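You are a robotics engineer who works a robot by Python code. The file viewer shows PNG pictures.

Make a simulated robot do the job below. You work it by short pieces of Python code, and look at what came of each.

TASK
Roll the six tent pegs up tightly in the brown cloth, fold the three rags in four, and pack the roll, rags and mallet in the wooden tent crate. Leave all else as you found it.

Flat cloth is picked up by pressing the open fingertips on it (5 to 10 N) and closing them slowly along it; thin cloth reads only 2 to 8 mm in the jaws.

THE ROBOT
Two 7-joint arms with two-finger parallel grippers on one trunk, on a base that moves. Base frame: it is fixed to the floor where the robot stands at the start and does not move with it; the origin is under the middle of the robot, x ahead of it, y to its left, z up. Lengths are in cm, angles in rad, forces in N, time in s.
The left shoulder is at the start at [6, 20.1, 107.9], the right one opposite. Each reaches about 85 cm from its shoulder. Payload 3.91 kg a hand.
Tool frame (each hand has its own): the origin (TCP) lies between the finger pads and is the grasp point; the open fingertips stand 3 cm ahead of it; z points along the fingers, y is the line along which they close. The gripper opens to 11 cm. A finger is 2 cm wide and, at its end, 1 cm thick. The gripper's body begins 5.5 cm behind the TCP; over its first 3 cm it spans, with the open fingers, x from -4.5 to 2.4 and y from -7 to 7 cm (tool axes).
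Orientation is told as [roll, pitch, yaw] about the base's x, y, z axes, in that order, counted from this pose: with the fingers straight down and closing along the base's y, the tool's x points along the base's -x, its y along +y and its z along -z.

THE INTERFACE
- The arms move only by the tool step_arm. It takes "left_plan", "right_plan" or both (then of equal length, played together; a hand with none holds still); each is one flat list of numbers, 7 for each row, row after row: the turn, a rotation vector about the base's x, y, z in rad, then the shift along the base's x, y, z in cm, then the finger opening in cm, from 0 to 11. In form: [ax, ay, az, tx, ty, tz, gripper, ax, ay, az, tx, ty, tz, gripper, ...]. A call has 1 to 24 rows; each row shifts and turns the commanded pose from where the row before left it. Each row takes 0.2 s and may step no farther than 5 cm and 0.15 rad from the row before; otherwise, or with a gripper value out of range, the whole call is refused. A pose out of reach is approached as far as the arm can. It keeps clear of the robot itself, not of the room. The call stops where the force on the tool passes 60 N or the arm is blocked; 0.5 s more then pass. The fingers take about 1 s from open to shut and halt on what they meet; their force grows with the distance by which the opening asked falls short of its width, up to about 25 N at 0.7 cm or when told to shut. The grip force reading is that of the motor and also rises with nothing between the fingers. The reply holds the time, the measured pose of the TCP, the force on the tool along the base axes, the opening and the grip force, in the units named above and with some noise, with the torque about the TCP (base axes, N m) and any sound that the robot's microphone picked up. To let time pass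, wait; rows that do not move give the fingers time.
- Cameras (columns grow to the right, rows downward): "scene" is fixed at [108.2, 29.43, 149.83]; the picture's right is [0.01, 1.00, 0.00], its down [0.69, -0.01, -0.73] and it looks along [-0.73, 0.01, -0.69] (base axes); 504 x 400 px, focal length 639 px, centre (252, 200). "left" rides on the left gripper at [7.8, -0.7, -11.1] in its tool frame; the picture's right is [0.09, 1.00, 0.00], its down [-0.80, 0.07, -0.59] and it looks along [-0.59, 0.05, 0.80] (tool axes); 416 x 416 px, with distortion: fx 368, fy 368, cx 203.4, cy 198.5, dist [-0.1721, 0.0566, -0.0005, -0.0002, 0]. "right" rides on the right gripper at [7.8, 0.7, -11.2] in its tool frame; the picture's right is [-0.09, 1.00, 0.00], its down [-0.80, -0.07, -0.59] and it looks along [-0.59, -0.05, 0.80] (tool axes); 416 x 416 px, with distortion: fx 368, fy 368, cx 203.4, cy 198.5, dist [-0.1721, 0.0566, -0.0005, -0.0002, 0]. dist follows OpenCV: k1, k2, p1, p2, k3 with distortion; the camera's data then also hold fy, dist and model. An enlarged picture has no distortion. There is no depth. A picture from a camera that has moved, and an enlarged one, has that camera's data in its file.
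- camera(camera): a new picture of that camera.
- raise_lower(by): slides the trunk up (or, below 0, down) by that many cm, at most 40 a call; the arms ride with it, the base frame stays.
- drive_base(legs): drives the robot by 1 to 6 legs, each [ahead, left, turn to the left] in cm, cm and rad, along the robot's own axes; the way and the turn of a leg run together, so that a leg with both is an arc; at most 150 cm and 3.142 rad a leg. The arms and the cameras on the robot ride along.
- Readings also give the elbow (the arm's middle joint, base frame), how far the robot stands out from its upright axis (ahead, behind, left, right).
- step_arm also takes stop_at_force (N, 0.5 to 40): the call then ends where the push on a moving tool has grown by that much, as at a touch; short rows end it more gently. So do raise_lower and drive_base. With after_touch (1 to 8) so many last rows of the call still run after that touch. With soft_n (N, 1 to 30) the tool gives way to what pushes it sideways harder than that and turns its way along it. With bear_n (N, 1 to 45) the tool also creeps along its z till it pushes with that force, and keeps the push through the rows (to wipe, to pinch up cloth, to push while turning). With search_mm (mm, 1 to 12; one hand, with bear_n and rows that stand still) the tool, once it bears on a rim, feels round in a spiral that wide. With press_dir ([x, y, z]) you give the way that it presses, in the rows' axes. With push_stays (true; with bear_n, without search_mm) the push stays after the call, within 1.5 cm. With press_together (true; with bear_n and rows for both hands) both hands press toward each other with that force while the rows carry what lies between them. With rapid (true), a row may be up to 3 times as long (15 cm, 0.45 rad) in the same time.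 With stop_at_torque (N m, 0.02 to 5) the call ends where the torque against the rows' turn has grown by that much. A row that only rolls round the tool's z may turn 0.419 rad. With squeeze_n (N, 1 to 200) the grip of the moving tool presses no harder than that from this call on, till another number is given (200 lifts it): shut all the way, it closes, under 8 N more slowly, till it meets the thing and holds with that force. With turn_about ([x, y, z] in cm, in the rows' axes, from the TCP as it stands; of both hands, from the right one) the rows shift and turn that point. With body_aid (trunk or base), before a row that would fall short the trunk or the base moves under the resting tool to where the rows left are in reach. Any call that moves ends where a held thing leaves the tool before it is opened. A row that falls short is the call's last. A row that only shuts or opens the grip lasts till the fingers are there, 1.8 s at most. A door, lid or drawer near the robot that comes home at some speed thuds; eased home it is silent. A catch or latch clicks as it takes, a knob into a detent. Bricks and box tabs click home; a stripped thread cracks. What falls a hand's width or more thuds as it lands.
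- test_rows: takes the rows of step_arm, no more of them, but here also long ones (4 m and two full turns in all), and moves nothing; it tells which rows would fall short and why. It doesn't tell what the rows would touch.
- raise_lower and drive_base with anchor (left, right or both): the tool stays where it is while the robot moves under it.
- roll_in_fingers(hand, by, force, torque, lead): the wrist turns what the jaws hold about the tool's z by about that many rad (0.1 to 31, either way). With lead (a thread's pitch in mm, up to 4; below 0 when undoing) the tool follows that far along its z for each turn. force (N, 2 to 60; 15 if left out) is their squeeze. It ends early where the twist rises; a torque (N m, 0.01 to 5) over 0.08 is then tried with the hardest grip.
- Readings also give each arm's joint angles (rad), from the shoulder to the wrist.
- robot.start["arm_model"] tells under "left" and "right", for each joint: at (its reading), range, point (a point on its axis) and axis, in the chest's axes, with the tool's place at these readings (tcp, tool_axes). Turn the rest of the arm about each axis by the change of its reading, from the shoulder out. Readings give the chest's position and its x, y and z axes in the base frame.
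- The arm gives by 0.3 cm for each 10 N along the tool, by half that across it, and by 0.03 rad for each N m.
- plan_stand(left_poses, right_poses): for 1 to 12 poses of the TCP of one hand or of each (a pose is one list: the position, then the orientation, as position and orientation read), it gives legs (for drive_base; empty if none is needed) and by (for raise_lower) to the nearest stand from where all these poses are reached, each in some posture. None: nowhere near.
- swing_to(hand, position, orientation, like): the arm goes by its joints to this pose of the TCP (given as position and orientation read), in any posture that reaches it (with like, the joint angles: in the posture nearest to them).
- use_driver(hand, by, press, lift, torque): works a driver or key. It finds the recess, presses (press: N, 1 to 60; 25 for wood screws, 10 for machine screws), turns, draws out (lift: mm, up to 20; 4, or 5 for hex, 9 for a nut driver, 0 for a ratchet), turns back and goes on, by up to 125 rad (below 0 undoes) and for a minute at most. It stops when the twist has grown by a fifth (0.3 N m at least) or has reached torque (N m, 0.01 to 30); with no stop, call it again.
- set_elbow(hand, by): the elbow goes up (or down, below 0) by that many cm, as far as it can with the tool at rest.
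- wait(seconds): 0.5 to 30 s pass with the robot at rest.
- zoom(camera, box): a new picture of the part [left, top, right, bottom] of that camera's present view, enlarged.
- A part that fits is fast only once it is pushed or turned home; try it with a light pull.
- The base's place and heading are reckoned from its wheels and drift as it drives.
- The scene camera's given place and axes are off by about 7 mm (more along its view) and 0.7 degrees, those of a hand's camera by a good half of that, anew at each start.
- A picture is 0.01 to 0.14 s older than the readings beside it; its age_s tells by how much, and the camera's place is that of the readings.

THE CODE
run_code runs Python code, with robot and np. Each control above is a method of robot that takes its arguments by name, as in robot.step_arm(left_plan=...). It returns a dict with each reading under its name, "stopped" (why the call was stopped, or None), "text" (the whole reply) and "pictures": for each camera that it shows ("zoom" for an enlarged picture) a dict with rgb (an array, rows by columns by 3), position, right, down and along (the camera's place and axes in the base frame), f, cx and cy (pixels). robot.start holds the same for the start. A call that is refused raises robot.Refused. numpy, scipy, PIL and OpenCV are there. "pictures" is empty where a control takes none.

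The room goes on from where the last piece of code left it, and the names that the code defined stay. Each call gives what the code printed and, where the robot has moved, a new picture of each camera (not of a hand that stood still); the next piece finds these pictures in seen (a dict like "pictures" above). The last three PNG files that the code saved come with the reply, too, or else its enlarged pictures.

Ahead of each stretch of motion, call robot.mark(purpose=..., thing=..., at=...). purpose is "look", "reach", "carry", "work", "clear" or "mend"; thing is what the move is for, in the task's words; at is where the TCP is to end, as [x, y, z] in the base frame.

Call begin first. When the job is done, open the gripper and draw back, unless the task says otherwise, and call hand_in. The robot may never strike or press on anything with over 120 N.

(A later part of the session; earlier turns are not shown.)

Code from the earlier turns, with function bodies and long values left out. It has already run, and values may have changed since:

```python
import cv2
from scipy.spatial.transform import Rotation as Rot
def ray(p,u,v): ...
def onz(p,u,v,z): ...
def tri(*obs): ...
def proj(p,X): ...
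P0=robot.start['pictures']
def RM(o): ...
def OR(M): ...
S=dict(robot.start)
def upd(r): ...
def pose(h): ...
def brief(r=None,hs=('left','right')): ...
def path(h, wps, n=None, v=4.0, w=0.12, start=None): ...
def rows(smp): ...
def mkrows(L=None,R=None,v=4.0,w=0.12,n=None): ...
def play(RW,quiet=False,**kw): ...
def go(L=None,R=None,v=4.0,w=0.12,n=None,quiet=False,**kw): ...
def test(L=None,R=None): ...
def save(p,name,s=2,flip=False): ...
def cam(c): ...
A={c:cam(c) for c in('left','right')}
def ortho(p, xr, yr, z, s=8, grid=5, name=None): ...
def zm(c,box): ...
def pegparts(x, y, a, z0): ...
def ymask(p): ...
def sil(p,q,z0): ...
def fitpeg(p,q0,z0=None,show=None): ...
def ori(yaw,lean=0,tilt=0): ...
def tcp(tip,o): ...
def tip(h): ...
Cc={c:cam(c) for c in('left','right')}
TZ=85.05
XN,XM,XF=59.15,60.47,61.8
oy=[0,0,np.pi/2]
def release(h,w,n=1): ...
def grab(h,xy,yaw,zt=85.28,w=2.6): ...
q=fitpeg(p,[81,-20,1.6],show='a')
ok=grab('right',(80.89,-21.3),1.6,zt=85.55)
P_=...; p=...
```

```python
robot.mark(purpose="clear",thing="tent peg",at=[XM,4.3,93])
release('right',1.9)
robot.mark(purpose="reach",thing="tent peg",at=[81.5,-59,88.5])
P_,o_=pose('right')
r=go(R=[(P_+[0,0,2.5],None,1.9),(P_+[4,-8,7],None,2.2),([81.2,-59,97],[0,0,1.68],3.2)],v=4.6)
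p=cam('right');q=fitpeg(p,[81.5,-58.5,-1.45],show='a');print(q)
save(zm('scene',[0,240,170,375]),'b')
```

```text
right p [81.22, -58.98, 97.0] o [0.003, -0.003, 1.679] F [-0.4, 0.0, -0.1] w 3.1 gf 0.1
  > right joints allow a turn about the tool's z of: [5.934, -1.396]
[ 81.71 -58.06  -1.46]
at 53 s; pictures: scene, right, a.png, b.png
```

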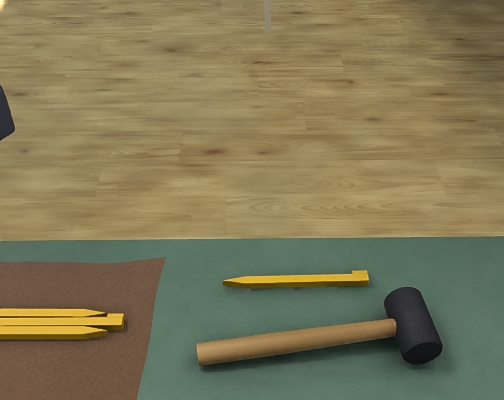

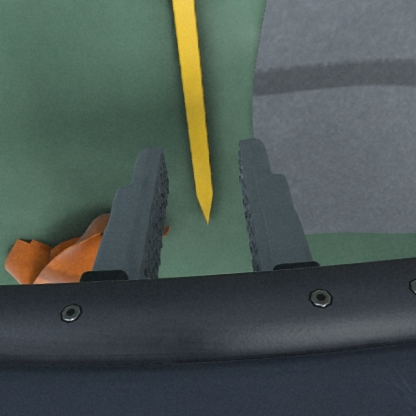

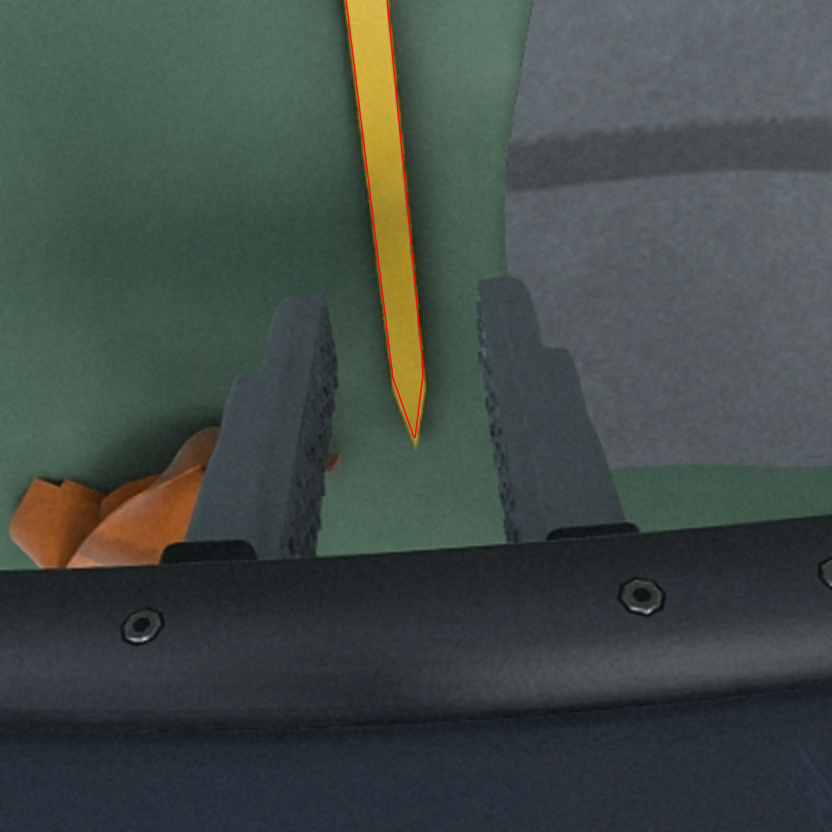

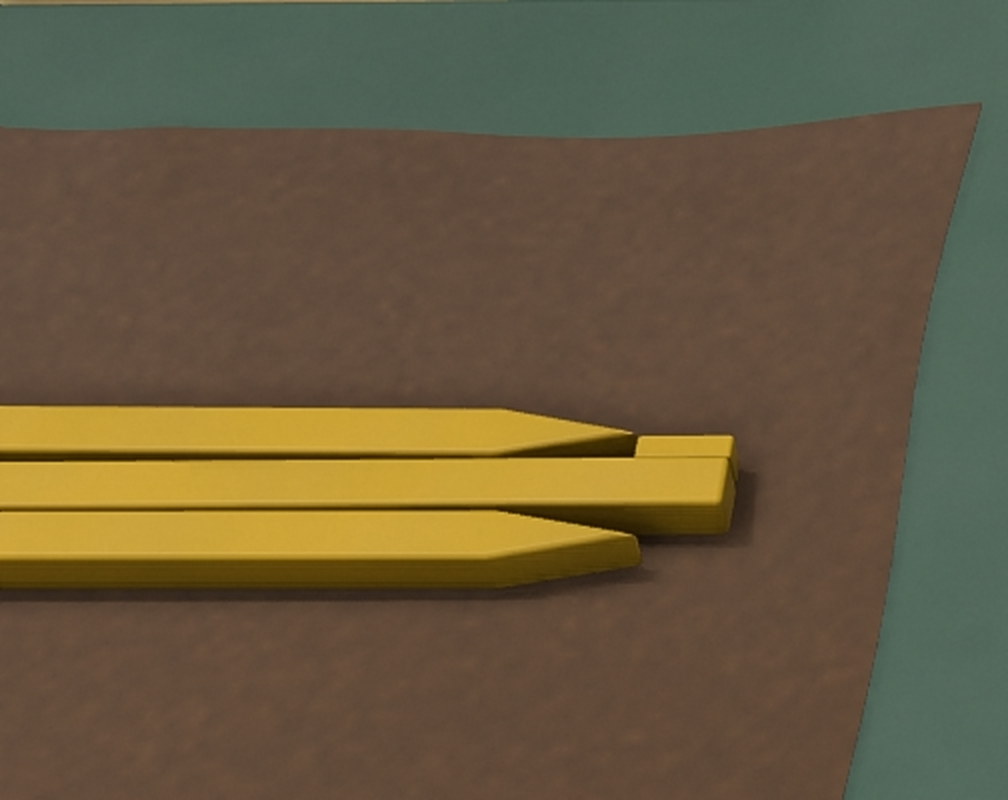

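```python
ok=grab('right',(81.73,-58.2),-1.46+np.pi,zt=85.55)
if ok:
    print(tip('right'))
    robot.mark(purpose="carry",thing="tent peg",at=[XM,3.6,90.5])
    P_,o_=pose('right')
    r=go(R=[(P_+[0,0,5],None,0),([78,-40,104],[0,0,np.pi/2+0.569],0)],v=4.6)
print(S['robot x, y, heading'])
def emu(base,wps):
    bx,by,bt=S['robot x, y, heading'];dt=bt-base[2];Rz=Rot.from_euler('z',dt).as_matrix()
    return [(Rz@(np.array(p_,float)-[base[0],base[1],0])+[bx,by,0],OR(Rz@RM(o_)),g_) for p_,o_,g_ in wps]
AP=(16,9,0)
oL=ori(1.9-np.pi)
test(L=emu(AP,[([79.5,54,88.3],oL,3)]))
def rollpose(h,c,phi,d=0.6):
    # c: roll centre; phi: hand direction from the top toward +x; fingertips d past the centre
    M=Rot.from_euler('y',phi).as_matrix()@RM([0,0,np.pi/2 if h=='right' else -np.pi/2])
    return np.array(c,float)+M[:,2]*(d-3),OR(M)
for ph in(-0.8,0.8):
    test(L=emu(AP,[(*rollpose('left',[61,11.5,87],0),4),(*rollpose('left',[61,11.5,87],ph),4)]),R=emu(AP,[(*rollpose('right',[61,-1.5,87],0),4),(*rollpose('right',[61,-1.5,87],ph),4)]))
```

```text
right p [81.76, -58.15, 88.58] o [-0.005, 0.0, 1.688] F [-0.1, 0.0, 0.4] w 1.1 gf 24.9
  > right joints allow a turn about the tool's z of: [5.934, -1.745]
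[ 81.77 -58.15  85.58]
right p [78.0, -40.02, 104.05] o [0.0, 0.003, 2.136] F [-0.3, -0.1, -0.2] w 1.1 gf 25.4
  > right joints allow a turn about the tool's z of: [5.934, -1.571]
[29.16, -32.12, 0.569]
every row is in reach
every row is in reach
every row is in reach
at 58 s; pictures: scene, right
```

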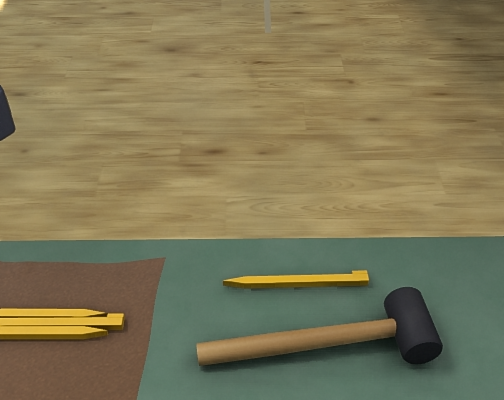

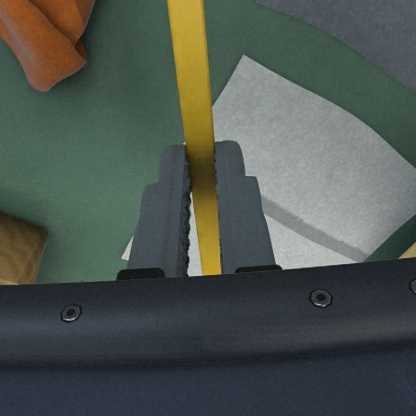

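```python
def driveto(x,y,t,**kw):
    bx,by,bt=S['robot x, y, heading'];th=t-bt;a=-bt-th/2
    d=np.array([[np.cos(a),-np.sin(a)],[np.sin(a),np.cos(a)]])@np.array([x-bx,y-by])*(1 if abs(th)<1e-4 else (th/2)/np.sin(th/2))
    r=upd(robot.drive_base(legs=[[float(d[0]),float(d[1]),float(th)]],**kw));brief(r);print(S['robot x, y, heading']);return r
r=driveto(16,9,0)
pr=cam('right');pl=cam('left')
ortho(pr,(40,85),(-30,25),TZ+0.1,14,name='a')
oly=[0,0,-np.pi/2]
robot.mark(purpose="reach",thing="tent peg",at=[53.5,36.5,88.3])
r=go(L=[([53.5,36.5,99],oly,3.2)],v=4.6,w=0.14)
p=cam('left');q=fitpeg(p,[53.5,36,1.59],show='b');print(q)
ortho(p,(40,75),(0,45),TZ+0.1,18,name='c')
```

```text
left p [51.97, 51.73, 139.79] o [0.0, -0.279, 0.277] F [1.2, -0.3, 0.0] w 10.99 gf 0.2
right p [51.47, -23.29, 103.95] o [0.0, 0.003, 1.539] F [-0.1, 0.3, -0.1] w 1.1 gf 24.7
[15.29, 10.92, -0.022]
left p [53.61, 36.66, 98.97] o [0.0, -0.005, -1.571] F [0.4, 0.1, 0.3] w 3.22 gf 0.1
  > left joints allow a turn about the tool's z of: [1.92, -5.76]
[54.61 39.25  1.59]
at 65 s; pictures: scene, right, left, a.png, b.png, c.png
```

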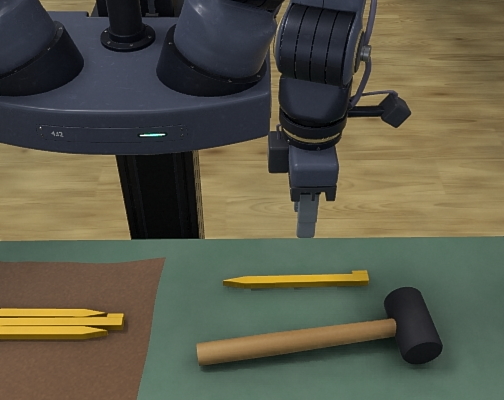

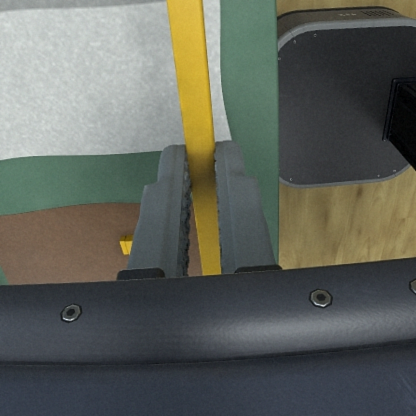

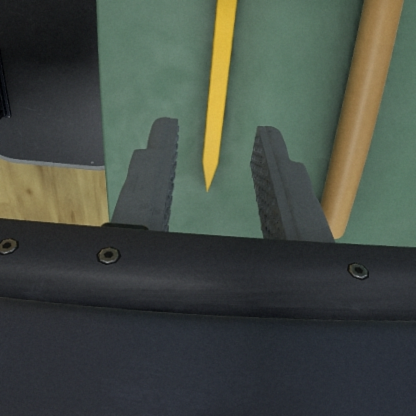

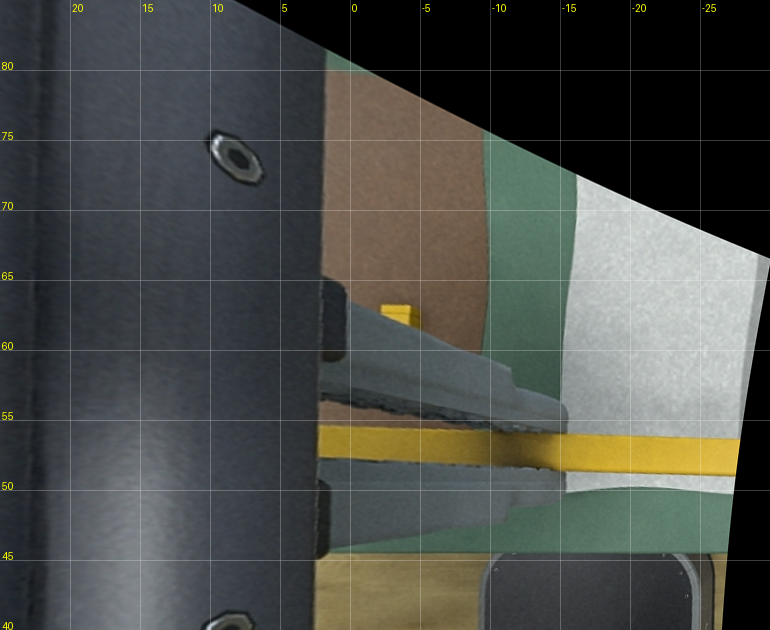

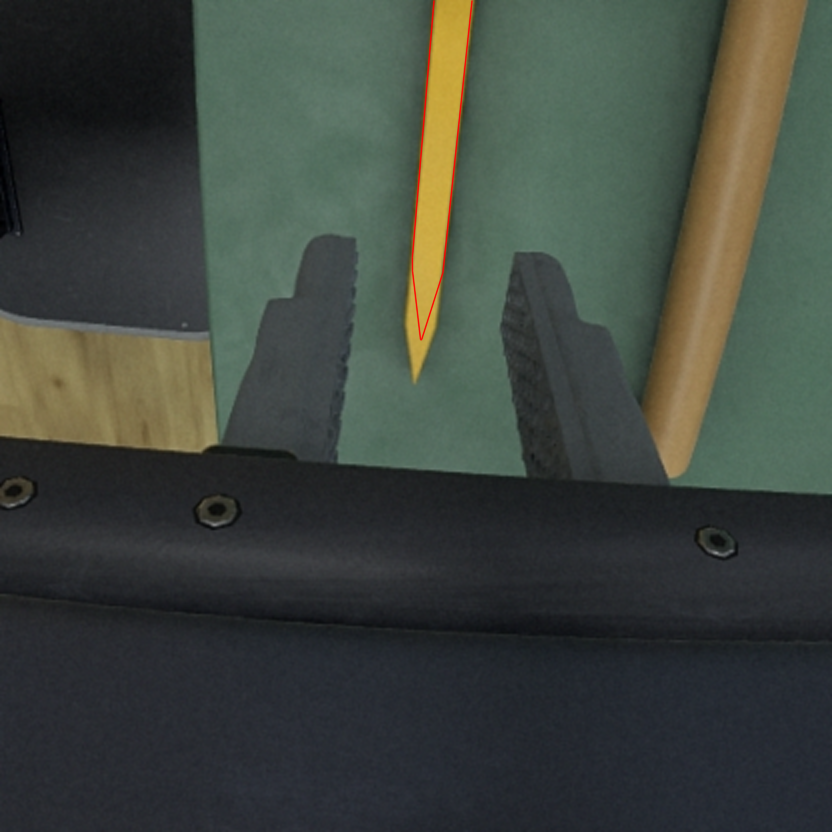

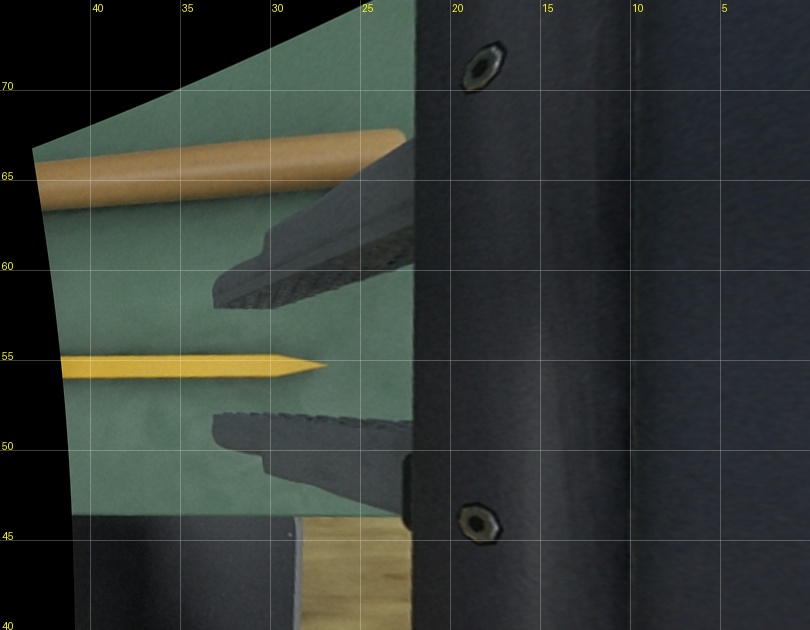

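```python
from scipy.optimize import least_squares
def camtool(p,P_,o_):
    M=RM(o_);return M.T@(p['position']-P_),M.T@np.stack([p['right'],p['down'],p['along']],1)
CT={h:camtool(P0[h],np.array(robot.start[h+'_position']),robot.start[h+'_orientation']) for h in('left','right')}
print(CT)
zl=zm('left',[140,90,300,250]);save(zl,'a',2)
zr=zm('right',[120,100,280,260]);save(zr,'b',2)
for h,zz in(('left',zl),('right',zr)):
    P_,o_=pose(h);M=RM(o_);w=S[h+'_gripper_width']
    print(h,w,[2*proj(zz,P_+M@np.array([.88,sy*w/2,2.94]))[0][0] for sy in(-1,1)])
    print('   start',[2*proj(P0[h],np.array(robot.start[h+'_position'])+RM(robot.start[h+'_orientation'])@np.array([sx,sy*5.5,2.94]))[0][0] for sy in(-1,1) for sx in(.88,-.88)])
```

```text
{'left': (array([  7.8 ,  -0.68, -11.1 ]), array([[ 0.09, -0.8 , -0.59],
       [ 1.  ,  0.07,  0.05],
       [-0.  , -0.59,  0.8 ]])), 'right': (array([  7.85,   0.71, -11.16]), array([[-0.09, -0.8 , -0.59],
       [ 1.  , -0.07, -0.05],
       [-0.  , -0.59,  0.81]]))}
left 3.22 [array([142.59, 222.48]), array([530.28, 253.58])]
   start [array([149.73, 249.09]), array([157.95, 320.57]), array([659.26, 288.51]), array([638.52, 355.47])]
right 1.1 [array([353.07, 180.31]), array([485.75, 169.39])]
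   start [array([153.51, 291.09]), array([174.45, 357.62]), array([660.25, 249.77]), array([652.55, 320.86])]
at 65 s; pictures: a.png, b.png
```

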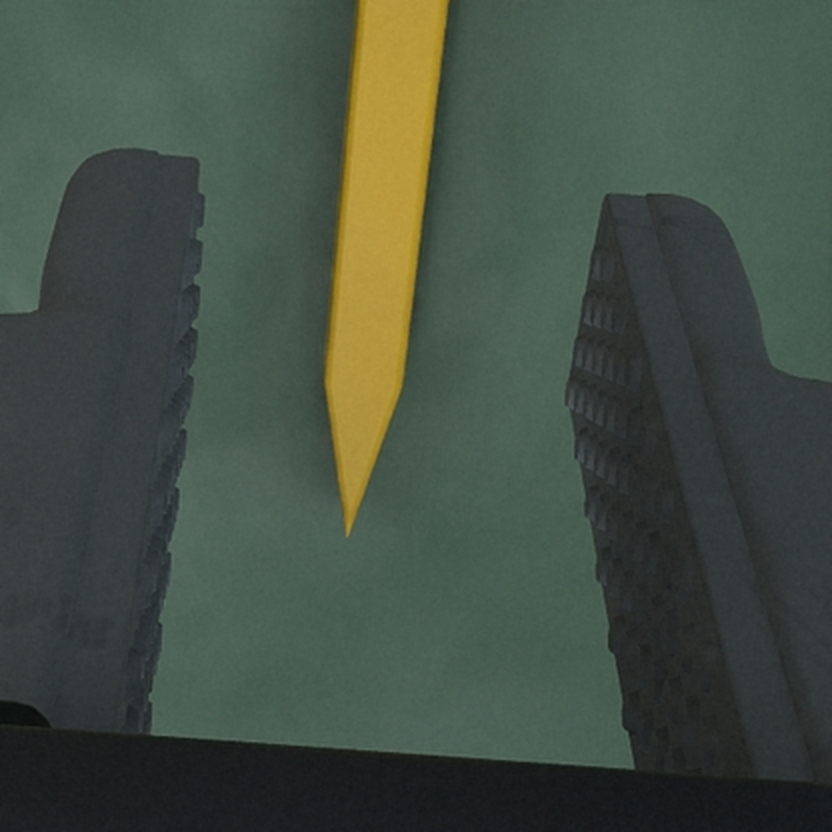

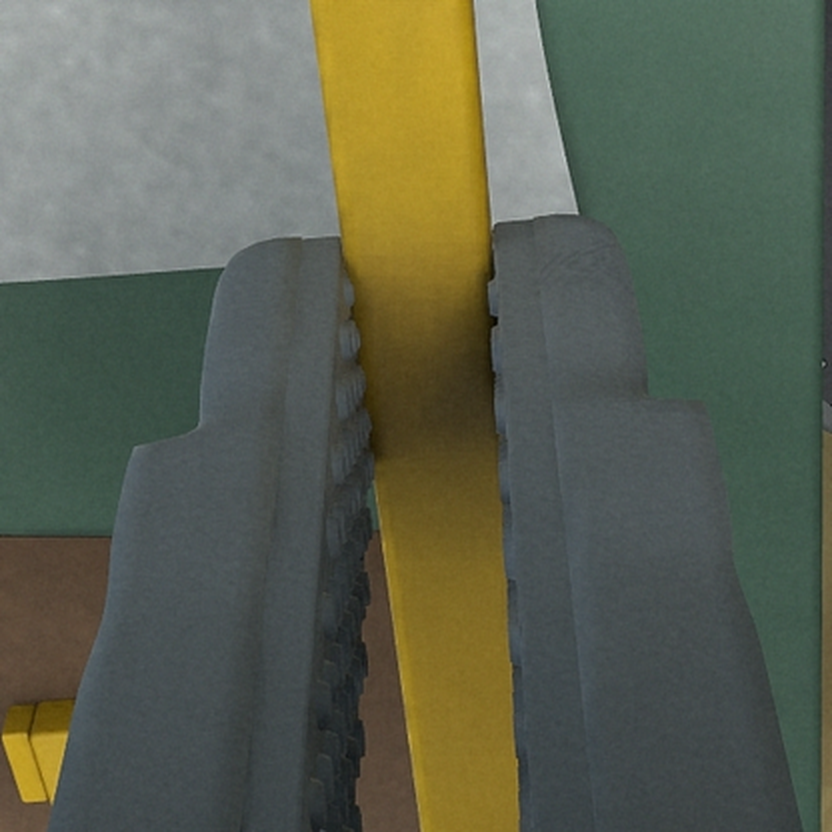

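```python
def mkcam(h,P_,o_):
    M=RM(o_);c=dict(P0[h]);t,Rr=CT[h];A_=M@Rr
    c.update(position=np.array(P_)+M@t,right=A_[:,0],down=A_[:,1],along=A_[:,2]);return c
def corr(p,d):
    A_=np.stack([p['right'],p['down'],p['along']],1);c=dict(p)
    c['position']=np.array(p['position'])+A_@d[:3];A2=A_@Rot.from_rotvec(d[3:]).as_matrix()
    c.update(right=A2[:,0],down=A2[:,1],along=A2[:,2]);return c
pl_,pr_=pose('left'),pose('right')
st={h:(np.array(robot.start[h+'_position']),robot.start[h+'_orientation']) for h in('left','right')}
FO=[('left',zl,pl_,3.22,[(1,-1,198,157),(1,1,605,194)]),('right',zr,pr_,1.1,[(1,-1,339,237),(1,1,492,223)]),
    ('left',P0['left'],st['left'],10.99,[(1,-1,175,226),(1,1,690,271),(-1,-1,182,303),(-1,1,664,343)]),
    ('right',P0['right'],st['right'],10.99,[(1,-1,149,311),(1,1,663,266),(-1,-1,170,380),(-1,1,655,343)])]
SO=[('left',[(-1,218,510),(1,716,542)]),('right',[(-1,142,626),(1,641,596)])]
h6=mkcam('right',[108.73,-49.69,98.78],[-0.15,0.239,2.028]);h5=mkcam('right',[100.09,-60.29,96.93],[0.004,-0.005,1.573]);h3=mkcam('right',[80.8,-22.06,98.44],[-0.005,-0.003,1.567])
LM=[(TZ+1.1,[('right',Cc['right'],75.5,95.7),('right',h6,227.2,247)]),
    (TZ+1.1,[('right',Cc['right'],27.5,69.3),('right',h6,341.5,174.5),('right',h5,208.3,222.5)]),
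    (TZ+1.1,[('right',Cc['right'],254.5,12.5),('right',h3,213.5,221.8)]),
    (TZ+1.1,[('left',P0['left'],206.3,202),('left',A['left'],195,31.5)]),
    (TZ+.1,[('right',Cc['right'],398.5,40.5),('left',Cc['left'],19,30)])]
def res(x):
    D={'left':x[:6],'right':x[6:12]};fx,fz,fy,sx,sa,sz=x[12:18];r=[]
    for h,p_,(P_,o_),w,ob in FO:
        c=corr(p_,D[h]);k=p_['f']/368
        for a,b,u,v in ob: r+=list((proj(c,P_+RM(o_)@[a*fx,b*(w/2+fy),fz])[0][0]-[u/2,v/2])/(k*(1.2 if a>0 else 2.5)))
    for h,ob in SO:
        c=corr(P0[h],D[h])
        for b,u,v in ob: r+=list((proj(c,st[h][0]+RM(st[h][1])@[sx,b*sa,sz])[0][0]-[u/2,v/2])/1.5)
    for i,(z_,ob) in enumerate(LM):
        for h,p_,u,v in ob: r+=list((proj(corr(p_,D[h]),[x[18+2*i],x[19+2*i],z_])[0][0]-[u,v])/1.3)
    for h in D: r+=list(D[h][:3]/0.3)+list(D[h][3:]/0.006)
    r+=[(fx-.92)/.1,(fz-2.96)/.04,(fy-.07)/.03,(sx-2.4)/.3,(sa-2.5)/2,(sz+7)/2]
    return np.array(r)
x0=np.r_[np.zeros(12),.92,2.96,.07,2.4,2.5,-7,np.concatenate([onz(ob[0][1],ob[0][2],ob[0][3],z_)[:2] for z_,ob in LM])]
sol=least_squares(res,x0);np.set_printoptions(precision=3)
print(sol.x[:18],sol.cost);print(res(sol.x).round(1))
DC={'left':sol.x[:6].copy(),'right':sol.x[6:12].copy(),'scene':np.zeros(6)}
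_cam,_zm=cam,zm
def cam(c): return corr(_cam(c),DC[c])
def zm(c,box): return corr(_zm(c,box),DC[c])
def ymask(p):
    a=cv2.GaussianBlur(p['rgb'],(3,3),0).astype(float);R_,G_,B_=a[...,0],a[...,1],a[...,2]
    return (G_>0.68*R_)&(G_<1.0*R_)&(B_<0.56*G_)&(R_>50)
p=cam('left');q=fitpeg(p,[54.3,36.5,1.59],show='b');print(q)
ortho(corr(pr,DC['right']),(40,85),(-30,25),TZ+1.2,14,name='a')
```

```text
[-0.445  0.367 -0.062 -0.004 -0.007 -0.006  0.014 -0.482 -0.007 -0.001 -0.     0.003  0.941  2.949  0.081  2.263  2.53  -6.384] 9.826703831772337
[ 0.8  1.1  0.6  0.8  0.2 -1.   0.1 -0.8 -0.5 -0.3 -1.  -0.8 -0.2 -0.1 -0.  -0.4 -0.2 -0.1  0.1  0.8  0.3  0.1 -0.  -0.1 -0.4  0.2  0.4 -0.4  0.3
 -0.3 -0.4  0.4 -0.6 -0.  -0.1  0.2  0.   0.5  0.3 -0.2  0.   0.4 -0.3 -0.1 -0.   0.2  0.1 -0.2 -0.2  0.2  0.3  0.2 -0.2 -0.2 -1.5  1.2 -0.2 -0.6
 -1.2 -0.9  0.  -1.6 -0.  -0.1 -0.   0.5  0.2 -0.3  0.4 -0.5  0.   0.3]
[54.04  36.581  1.578]
at 65 s; pictures: b.png, a.png
```

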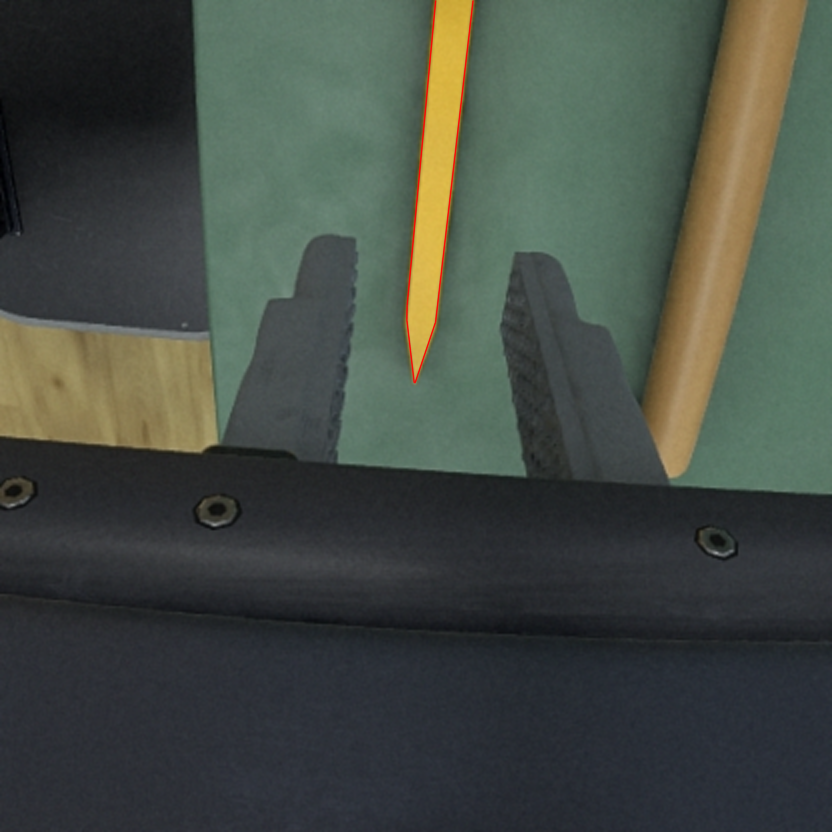

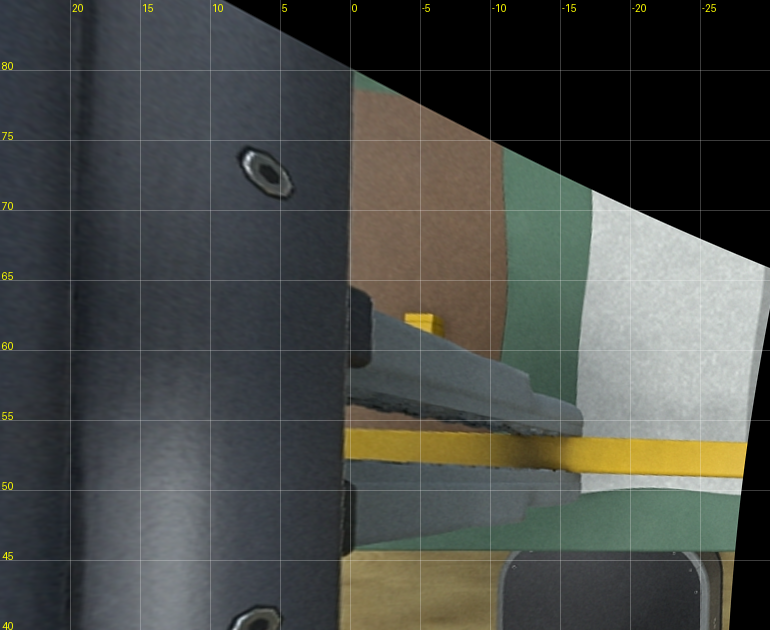

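```python
ok=grab('left',(54.04,37.0),1.578-np.pi,zt=85.32)
if ok:
    print(tip('left'));zg=tip('left')[2]-TZ
    robot.mark(purpose="carry",thing="tent peg",at=[58.9,6.2,89.5])
    P_,o_=pose('left')
    r=go(L=[(P_+[0,0,3],None,0),(P_+[1,-8,6],None,0),([58.9,9,94.5],oly,0)],v=4.4)
    p=cam('left');ortho(p,(52,68),(-8,20),TZ+1.2,32,grid=1,name='a');save(p,'b')
```

```text
left p [53.98, 36.99, 88.37] o [0.003, 0.002, -1.56] F [0.3, 0.0, 0.4] w 1.1 gf 24.9
  > left joints allow a turn about the tool's z of: [2.269, -5.76]
[53.989 36.996 85.37 ]
left p [58.95, 8.96, 94.52] o [0.0, 0.0, -1.571] F [0.4, 0.1, -0.4] w 1.1 gf 24.6
  > left joints allow a turn about the tool's z of: [2.793, -4.887]
at 70 s; pictures: scene, left, a.png, b.png
```

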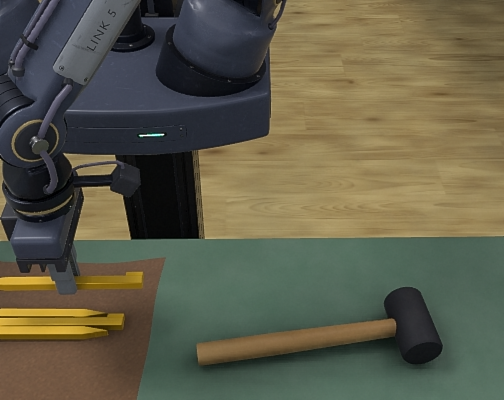

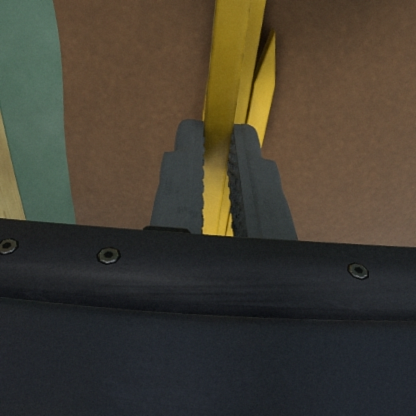

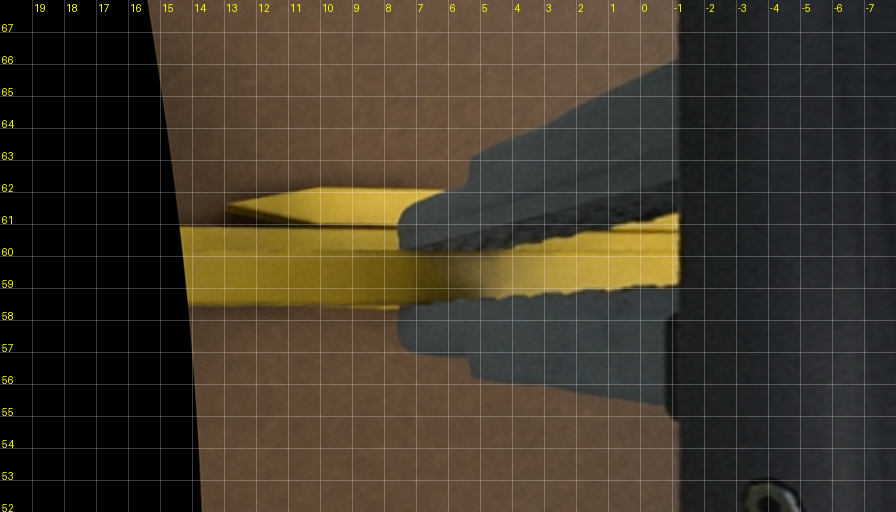

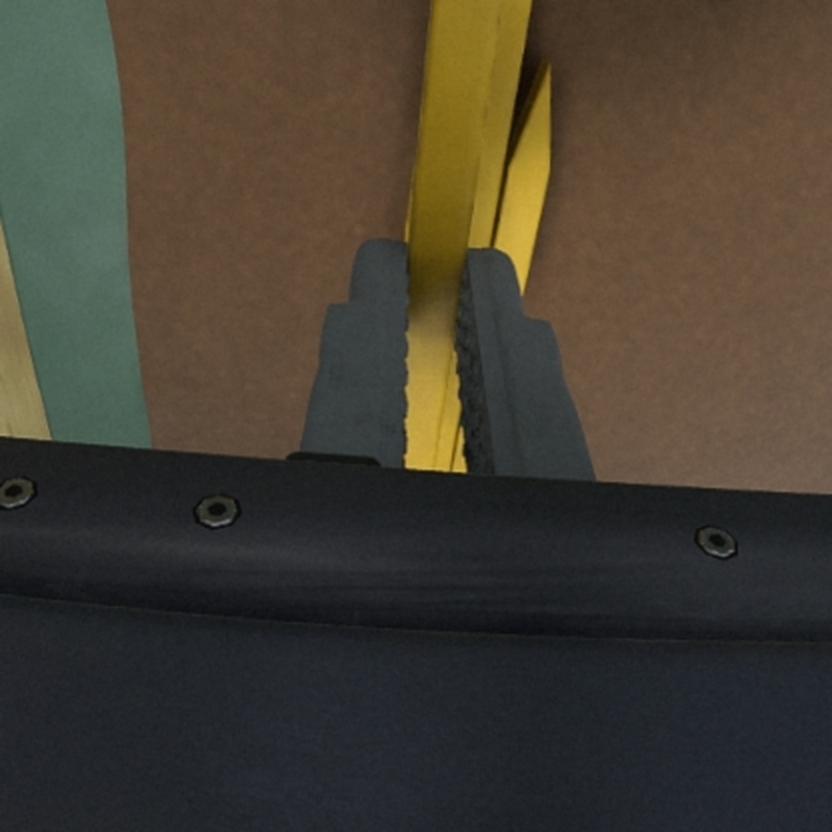

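```python
YA=-0.012
oly=[0,0,-np.pi/2+YA];oy=[0,0,np.pi/2+YA]
r=go(L=[([58.94,5.75,91],oly,0),([58.94,5.75,89.62],oly,0)],v=1.2)
save(zm('scene',[0,240,170,375]),'b')
robot.mark(purpose="clear",thing="tent peg",at=[58.94,5.75,93])
release('left',2.0)
robot.mark(purpose="reach",thing="tent peg",at=[80,54,88.3])
P_,o_=pose('left')
r=go(L=[(P_+[0,0,2.5],None,2.0),(P_+[3,8,7],None,2.2),([79.8,54,98],[0,0,1.9-np.pi],3.2)],v=4.6)
p=cam('left');q=fitpeg(p,[80,54,1.9],show='a');print(q)
save(zm('scene',[0,240,170,375]),'c')
```

```text
left p [58.9, 5.79, 89.6] o [-0.003, 0.002, -1.587] F [0.4, 0.1, 0.0] w 1.1 gf 25.7
  > left joints allow a turn about the tool's z of: [2.793, -4.712]
left p [79.78, 53.96, 98.01] o [-0.002, -0.002, -1.236] F [0.5, 0.0, 0.0] w 3.25 gf 0.1
  > left joints allow a turn about the tool's z of: [1.571, -4.712]
[80.67  52.782  1.929]
at 76 s; pictures: scene, left, b.png, a.png, c.png
```

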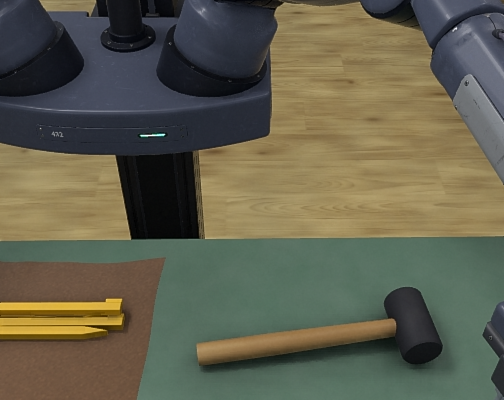

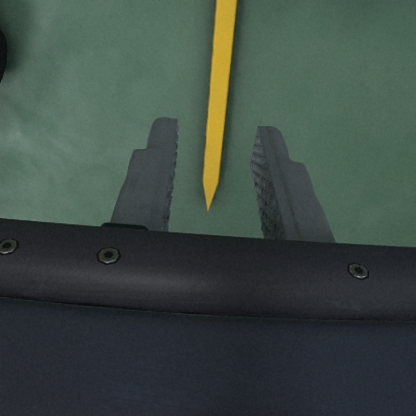

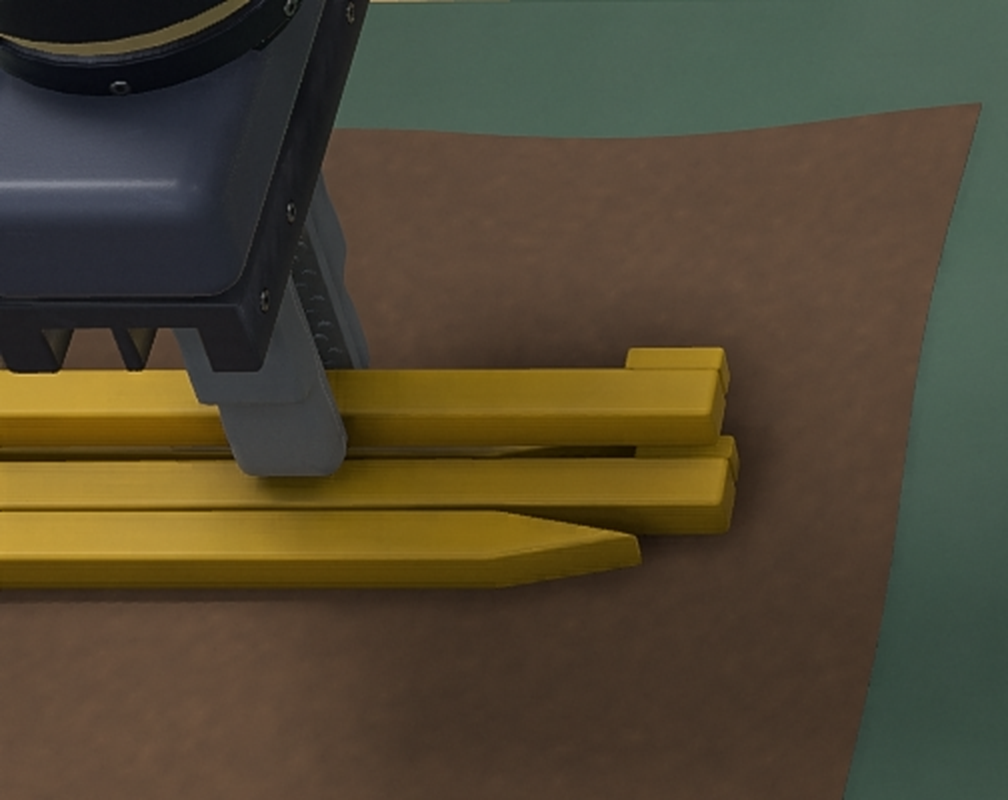

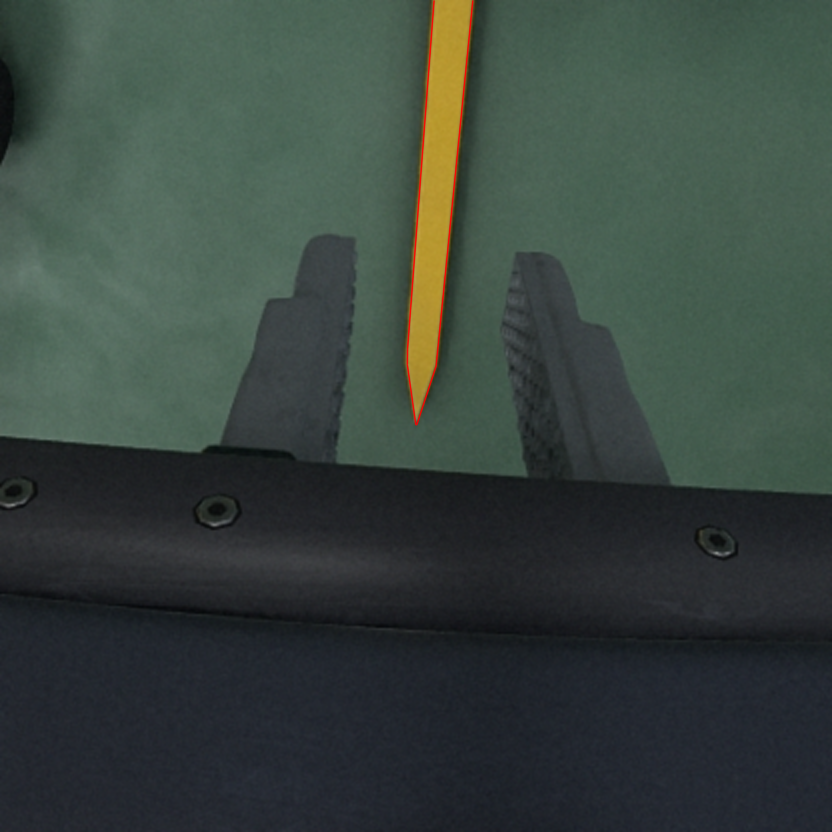

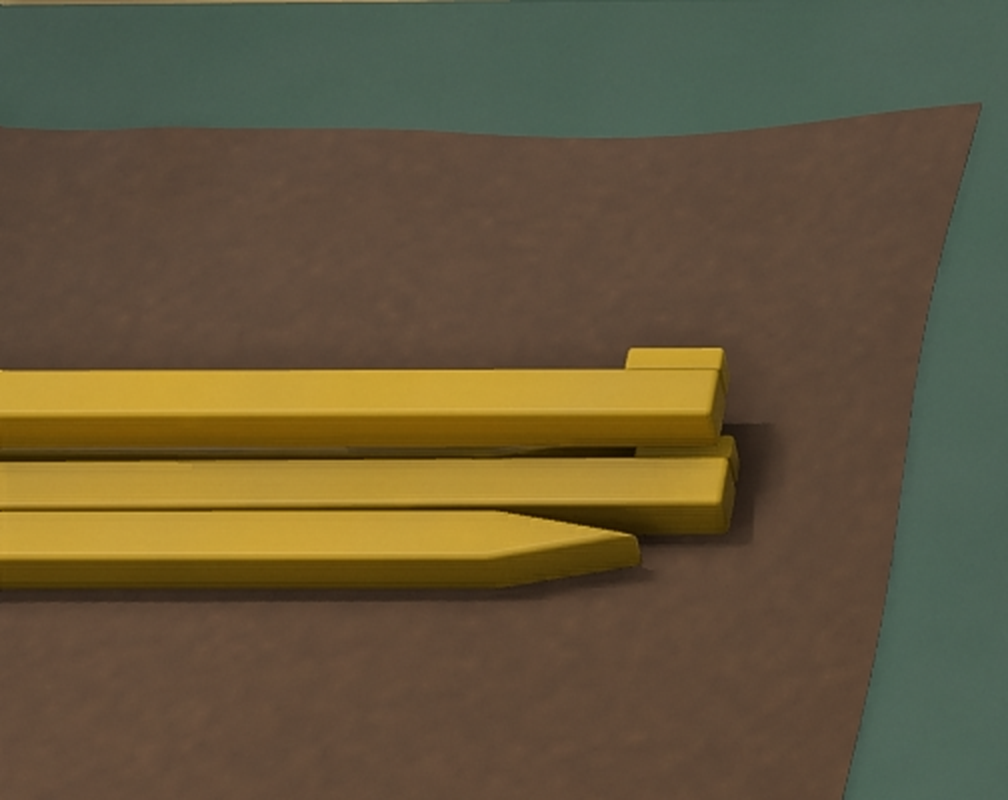

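```python
ok=grab('left',(80.53,53.15),1.929-np.pi,zt=85.32)
if ok:
    print(tip('left'))
    robot.mark(purpose="carry",thing="tent peg",at=[61.55,5.75,89.6])
    P_,o_=pose('left')
    r=go(L=[(P_+[0,0,4],None,0),(P_+[-3,-9,9],None,0),([63,12,95],oly,0),([61.56,5.75,92.3],oly,0)],v=4.5)
    r=go(L=[([61.56,5.75,89.6],oly,0)],v=1.0)
    save(zm('scene',[0,240,170,375]),'b')
```

```text
left p [80.54, 53.21, 88.3] o [-0.002, -0.004, -1.216] F [0.3, 0.0, -0.1] w 1.1 gf 24.6
  > left joints allow a turn about the tool's z of: [1.571, -4.712]
[80.539 53.197 85.3  ]
left p [61.66, 5.76, 92.34] o [0.003, 0.004, -1.586] F [0.4, 0.1, -0.1] w 1.1 gf 25.3
  > left joints allow a turn about the tool's z of: [2.618, -4.712]
left p [61.53, 5.77, 89.58] o [0.005, 0.002, -1.586] F [0.5, -0.1, 0.6] w 1.1 gf 24.9
  > left joints allow a turn about the tool's z of: [2.618, -4.712]
at 83 s; pictures: scene, left, b.png
```

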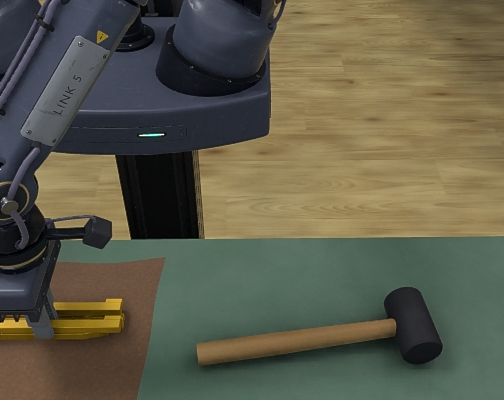

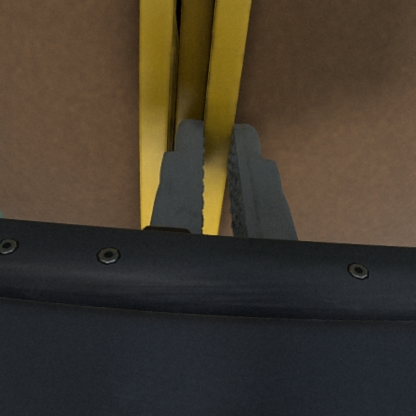

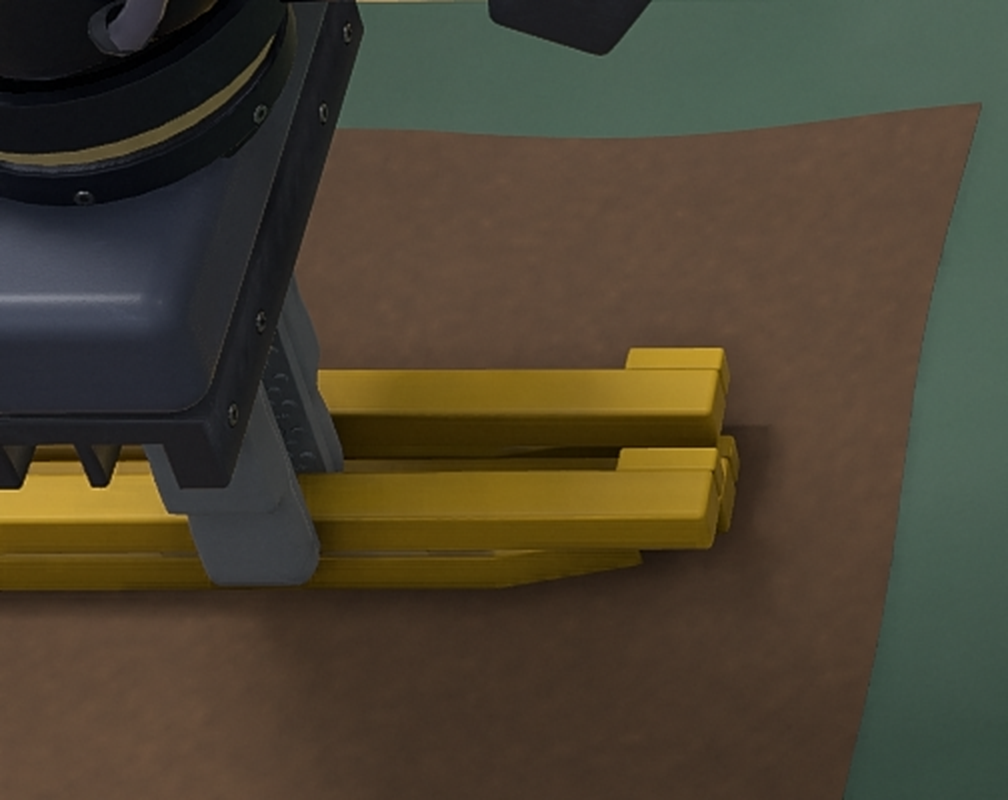

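```python
robot.mark(purpose="clear",thing="tent peg",at=[61.55,5.75,93])
release('left',1.6)
robot.mark(purpose="carry",thing="tent peg",at=[60.2,3.6,90.5])
P_,o_=pose('left')
r=go(L=[(P_+[0,0,3],None,1.6),(P_+[-2,7,6],None,2.2),([52,22,97],oly,3.5)],R=[([57,-10,99],oy,0),([60.2,0.5,94.5],oy,0),([60.22,3.6,92.6],oy,0)],v=3.6)
p=cam('right');ortho(p,(52,68),(-8,20),TZ+2.3,32,grid=1,name='a')
pl=cam('left');ortho(pl,(42,70),(-5,30),TZ+.1,24,grid=1,name='c')
save(zm('scene',[0,240,170,375]),'b')
```

```text
left p [52.0, 22.16, 96.97] o [-0.002, -0.003, -1.585] F [0.4, 0.0, 0.0] w 3.48 gf 0.1
right p [60.23, 3.75, 92.63] o [0.003, 0.002, 1.557] F [-0.2, 0.1, -0.3] w 1.1 gf 24.7
  > left joints allow a turn about the tool's z of: [2.618, -5.236]
  > right joints allow a turn about the tool's z of: [5.061, -2.618]
at 86 s; pictures: scene, right, left, a.png, c.png, b.png
```

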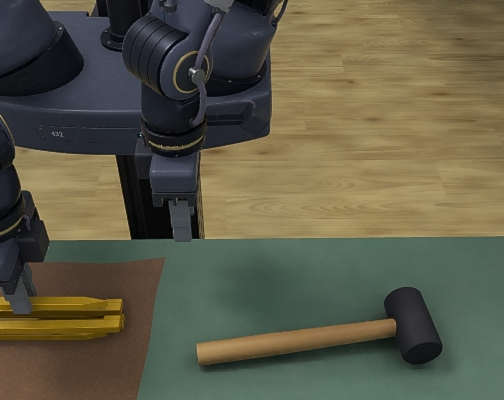

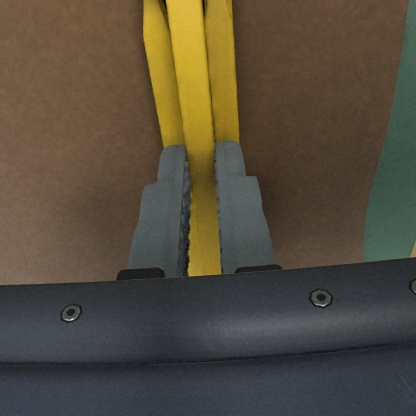

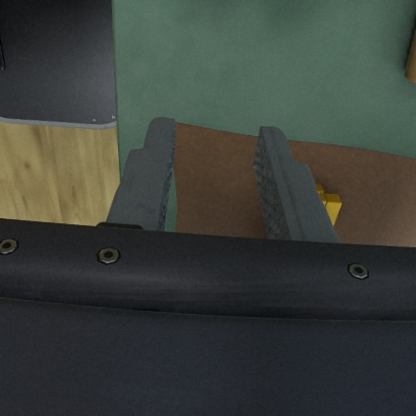

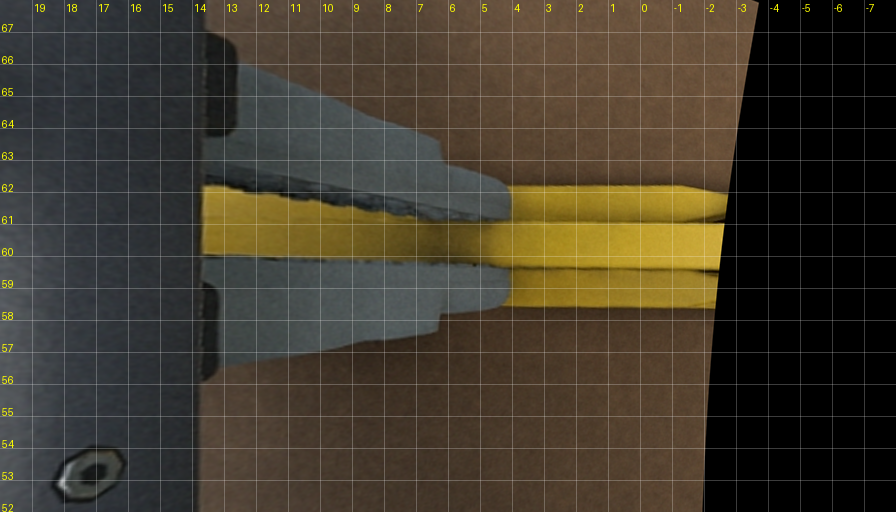

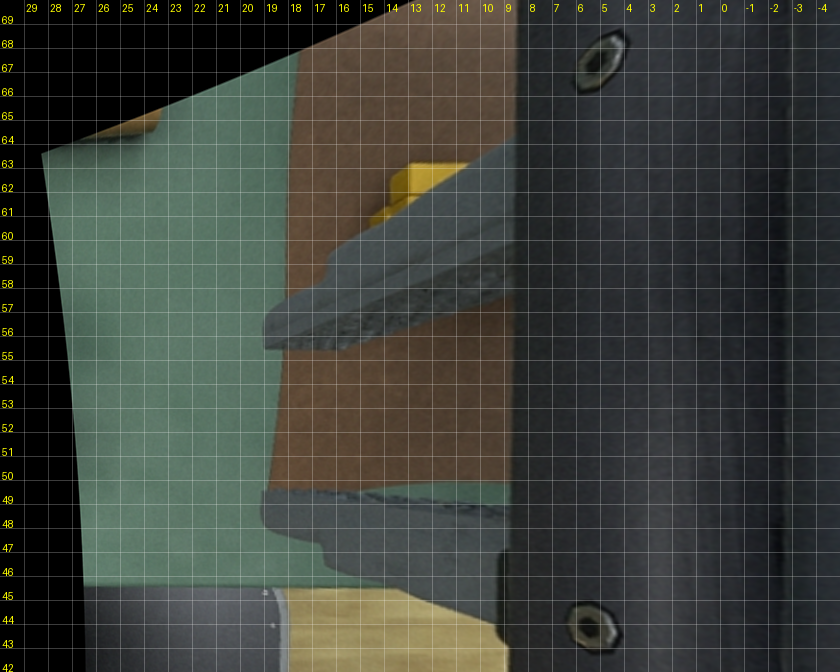

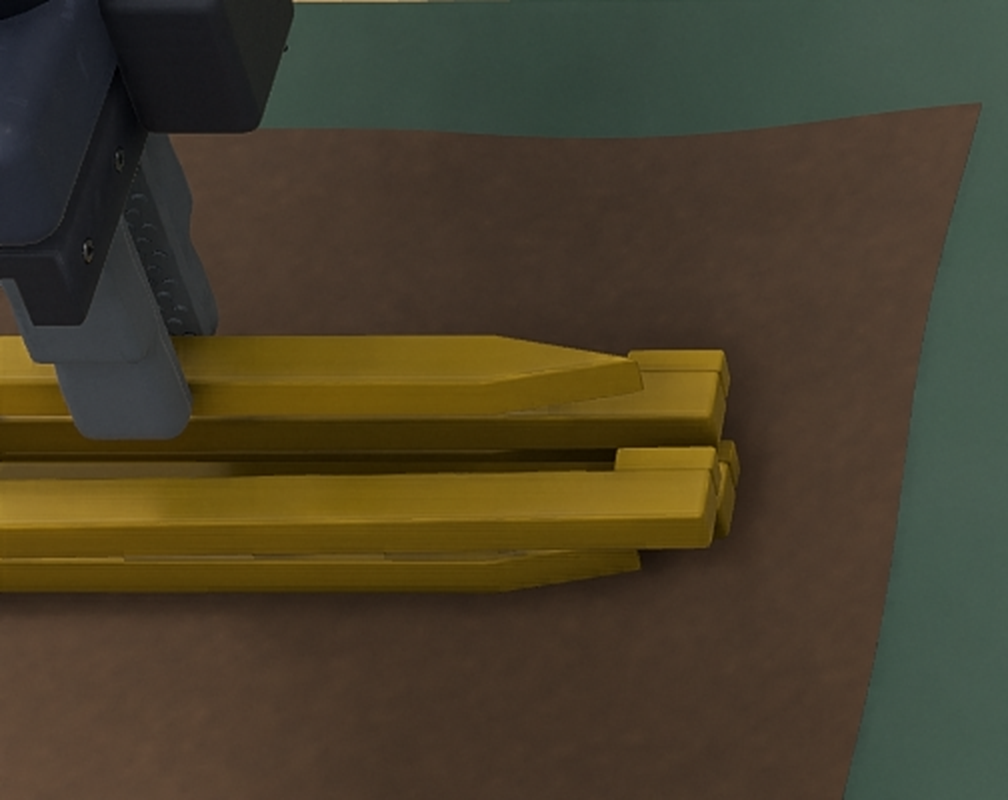

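```python
r=go(R=[([60.3,3.25,91.6],oy,0),([60.3,3.25,90.5],oy,0)],v=0.7)
robot.mark(purpose="clear",thing="tent peg",at=[60.3,3.25,93])
release('right',1.9)
robot.mark(purpose="reach",thing="brown cloth",at=[51,-3,88.1])
P_,o_=pose('right')
r=go(R=[(P_+[0,0,2],None,1.9),(P_+[-4,-4,4],None,2.5),([51.5,-7,95],oy,3.5)],v=3.4)
p=cam('right');ortho(p,(42,70),(-15,20),TZ+.1,24,grid=1,name='a')
save(zm('scene',[0,240,170,375]),'b')
```

```text
right p [60.27, 3.25, 90.44] o [-0.005, 0.002, 1.557] F [-0.2, 0.0, -0.4] w 1.1 gf 24.4
  > right joints allow a turn about the tool's z of: [5.061, -2.618]
right p [51.45, -7.12, 94.96] o [0.002, -0.002, 1.566] F [-0.3, 0.2, 0.3] w 3.48 gf 0.0
  > right joints allow a turn about the tool's z of: [5.585, -2.443]
at 90 s; pictures: scene, right, a.png, b.png
```

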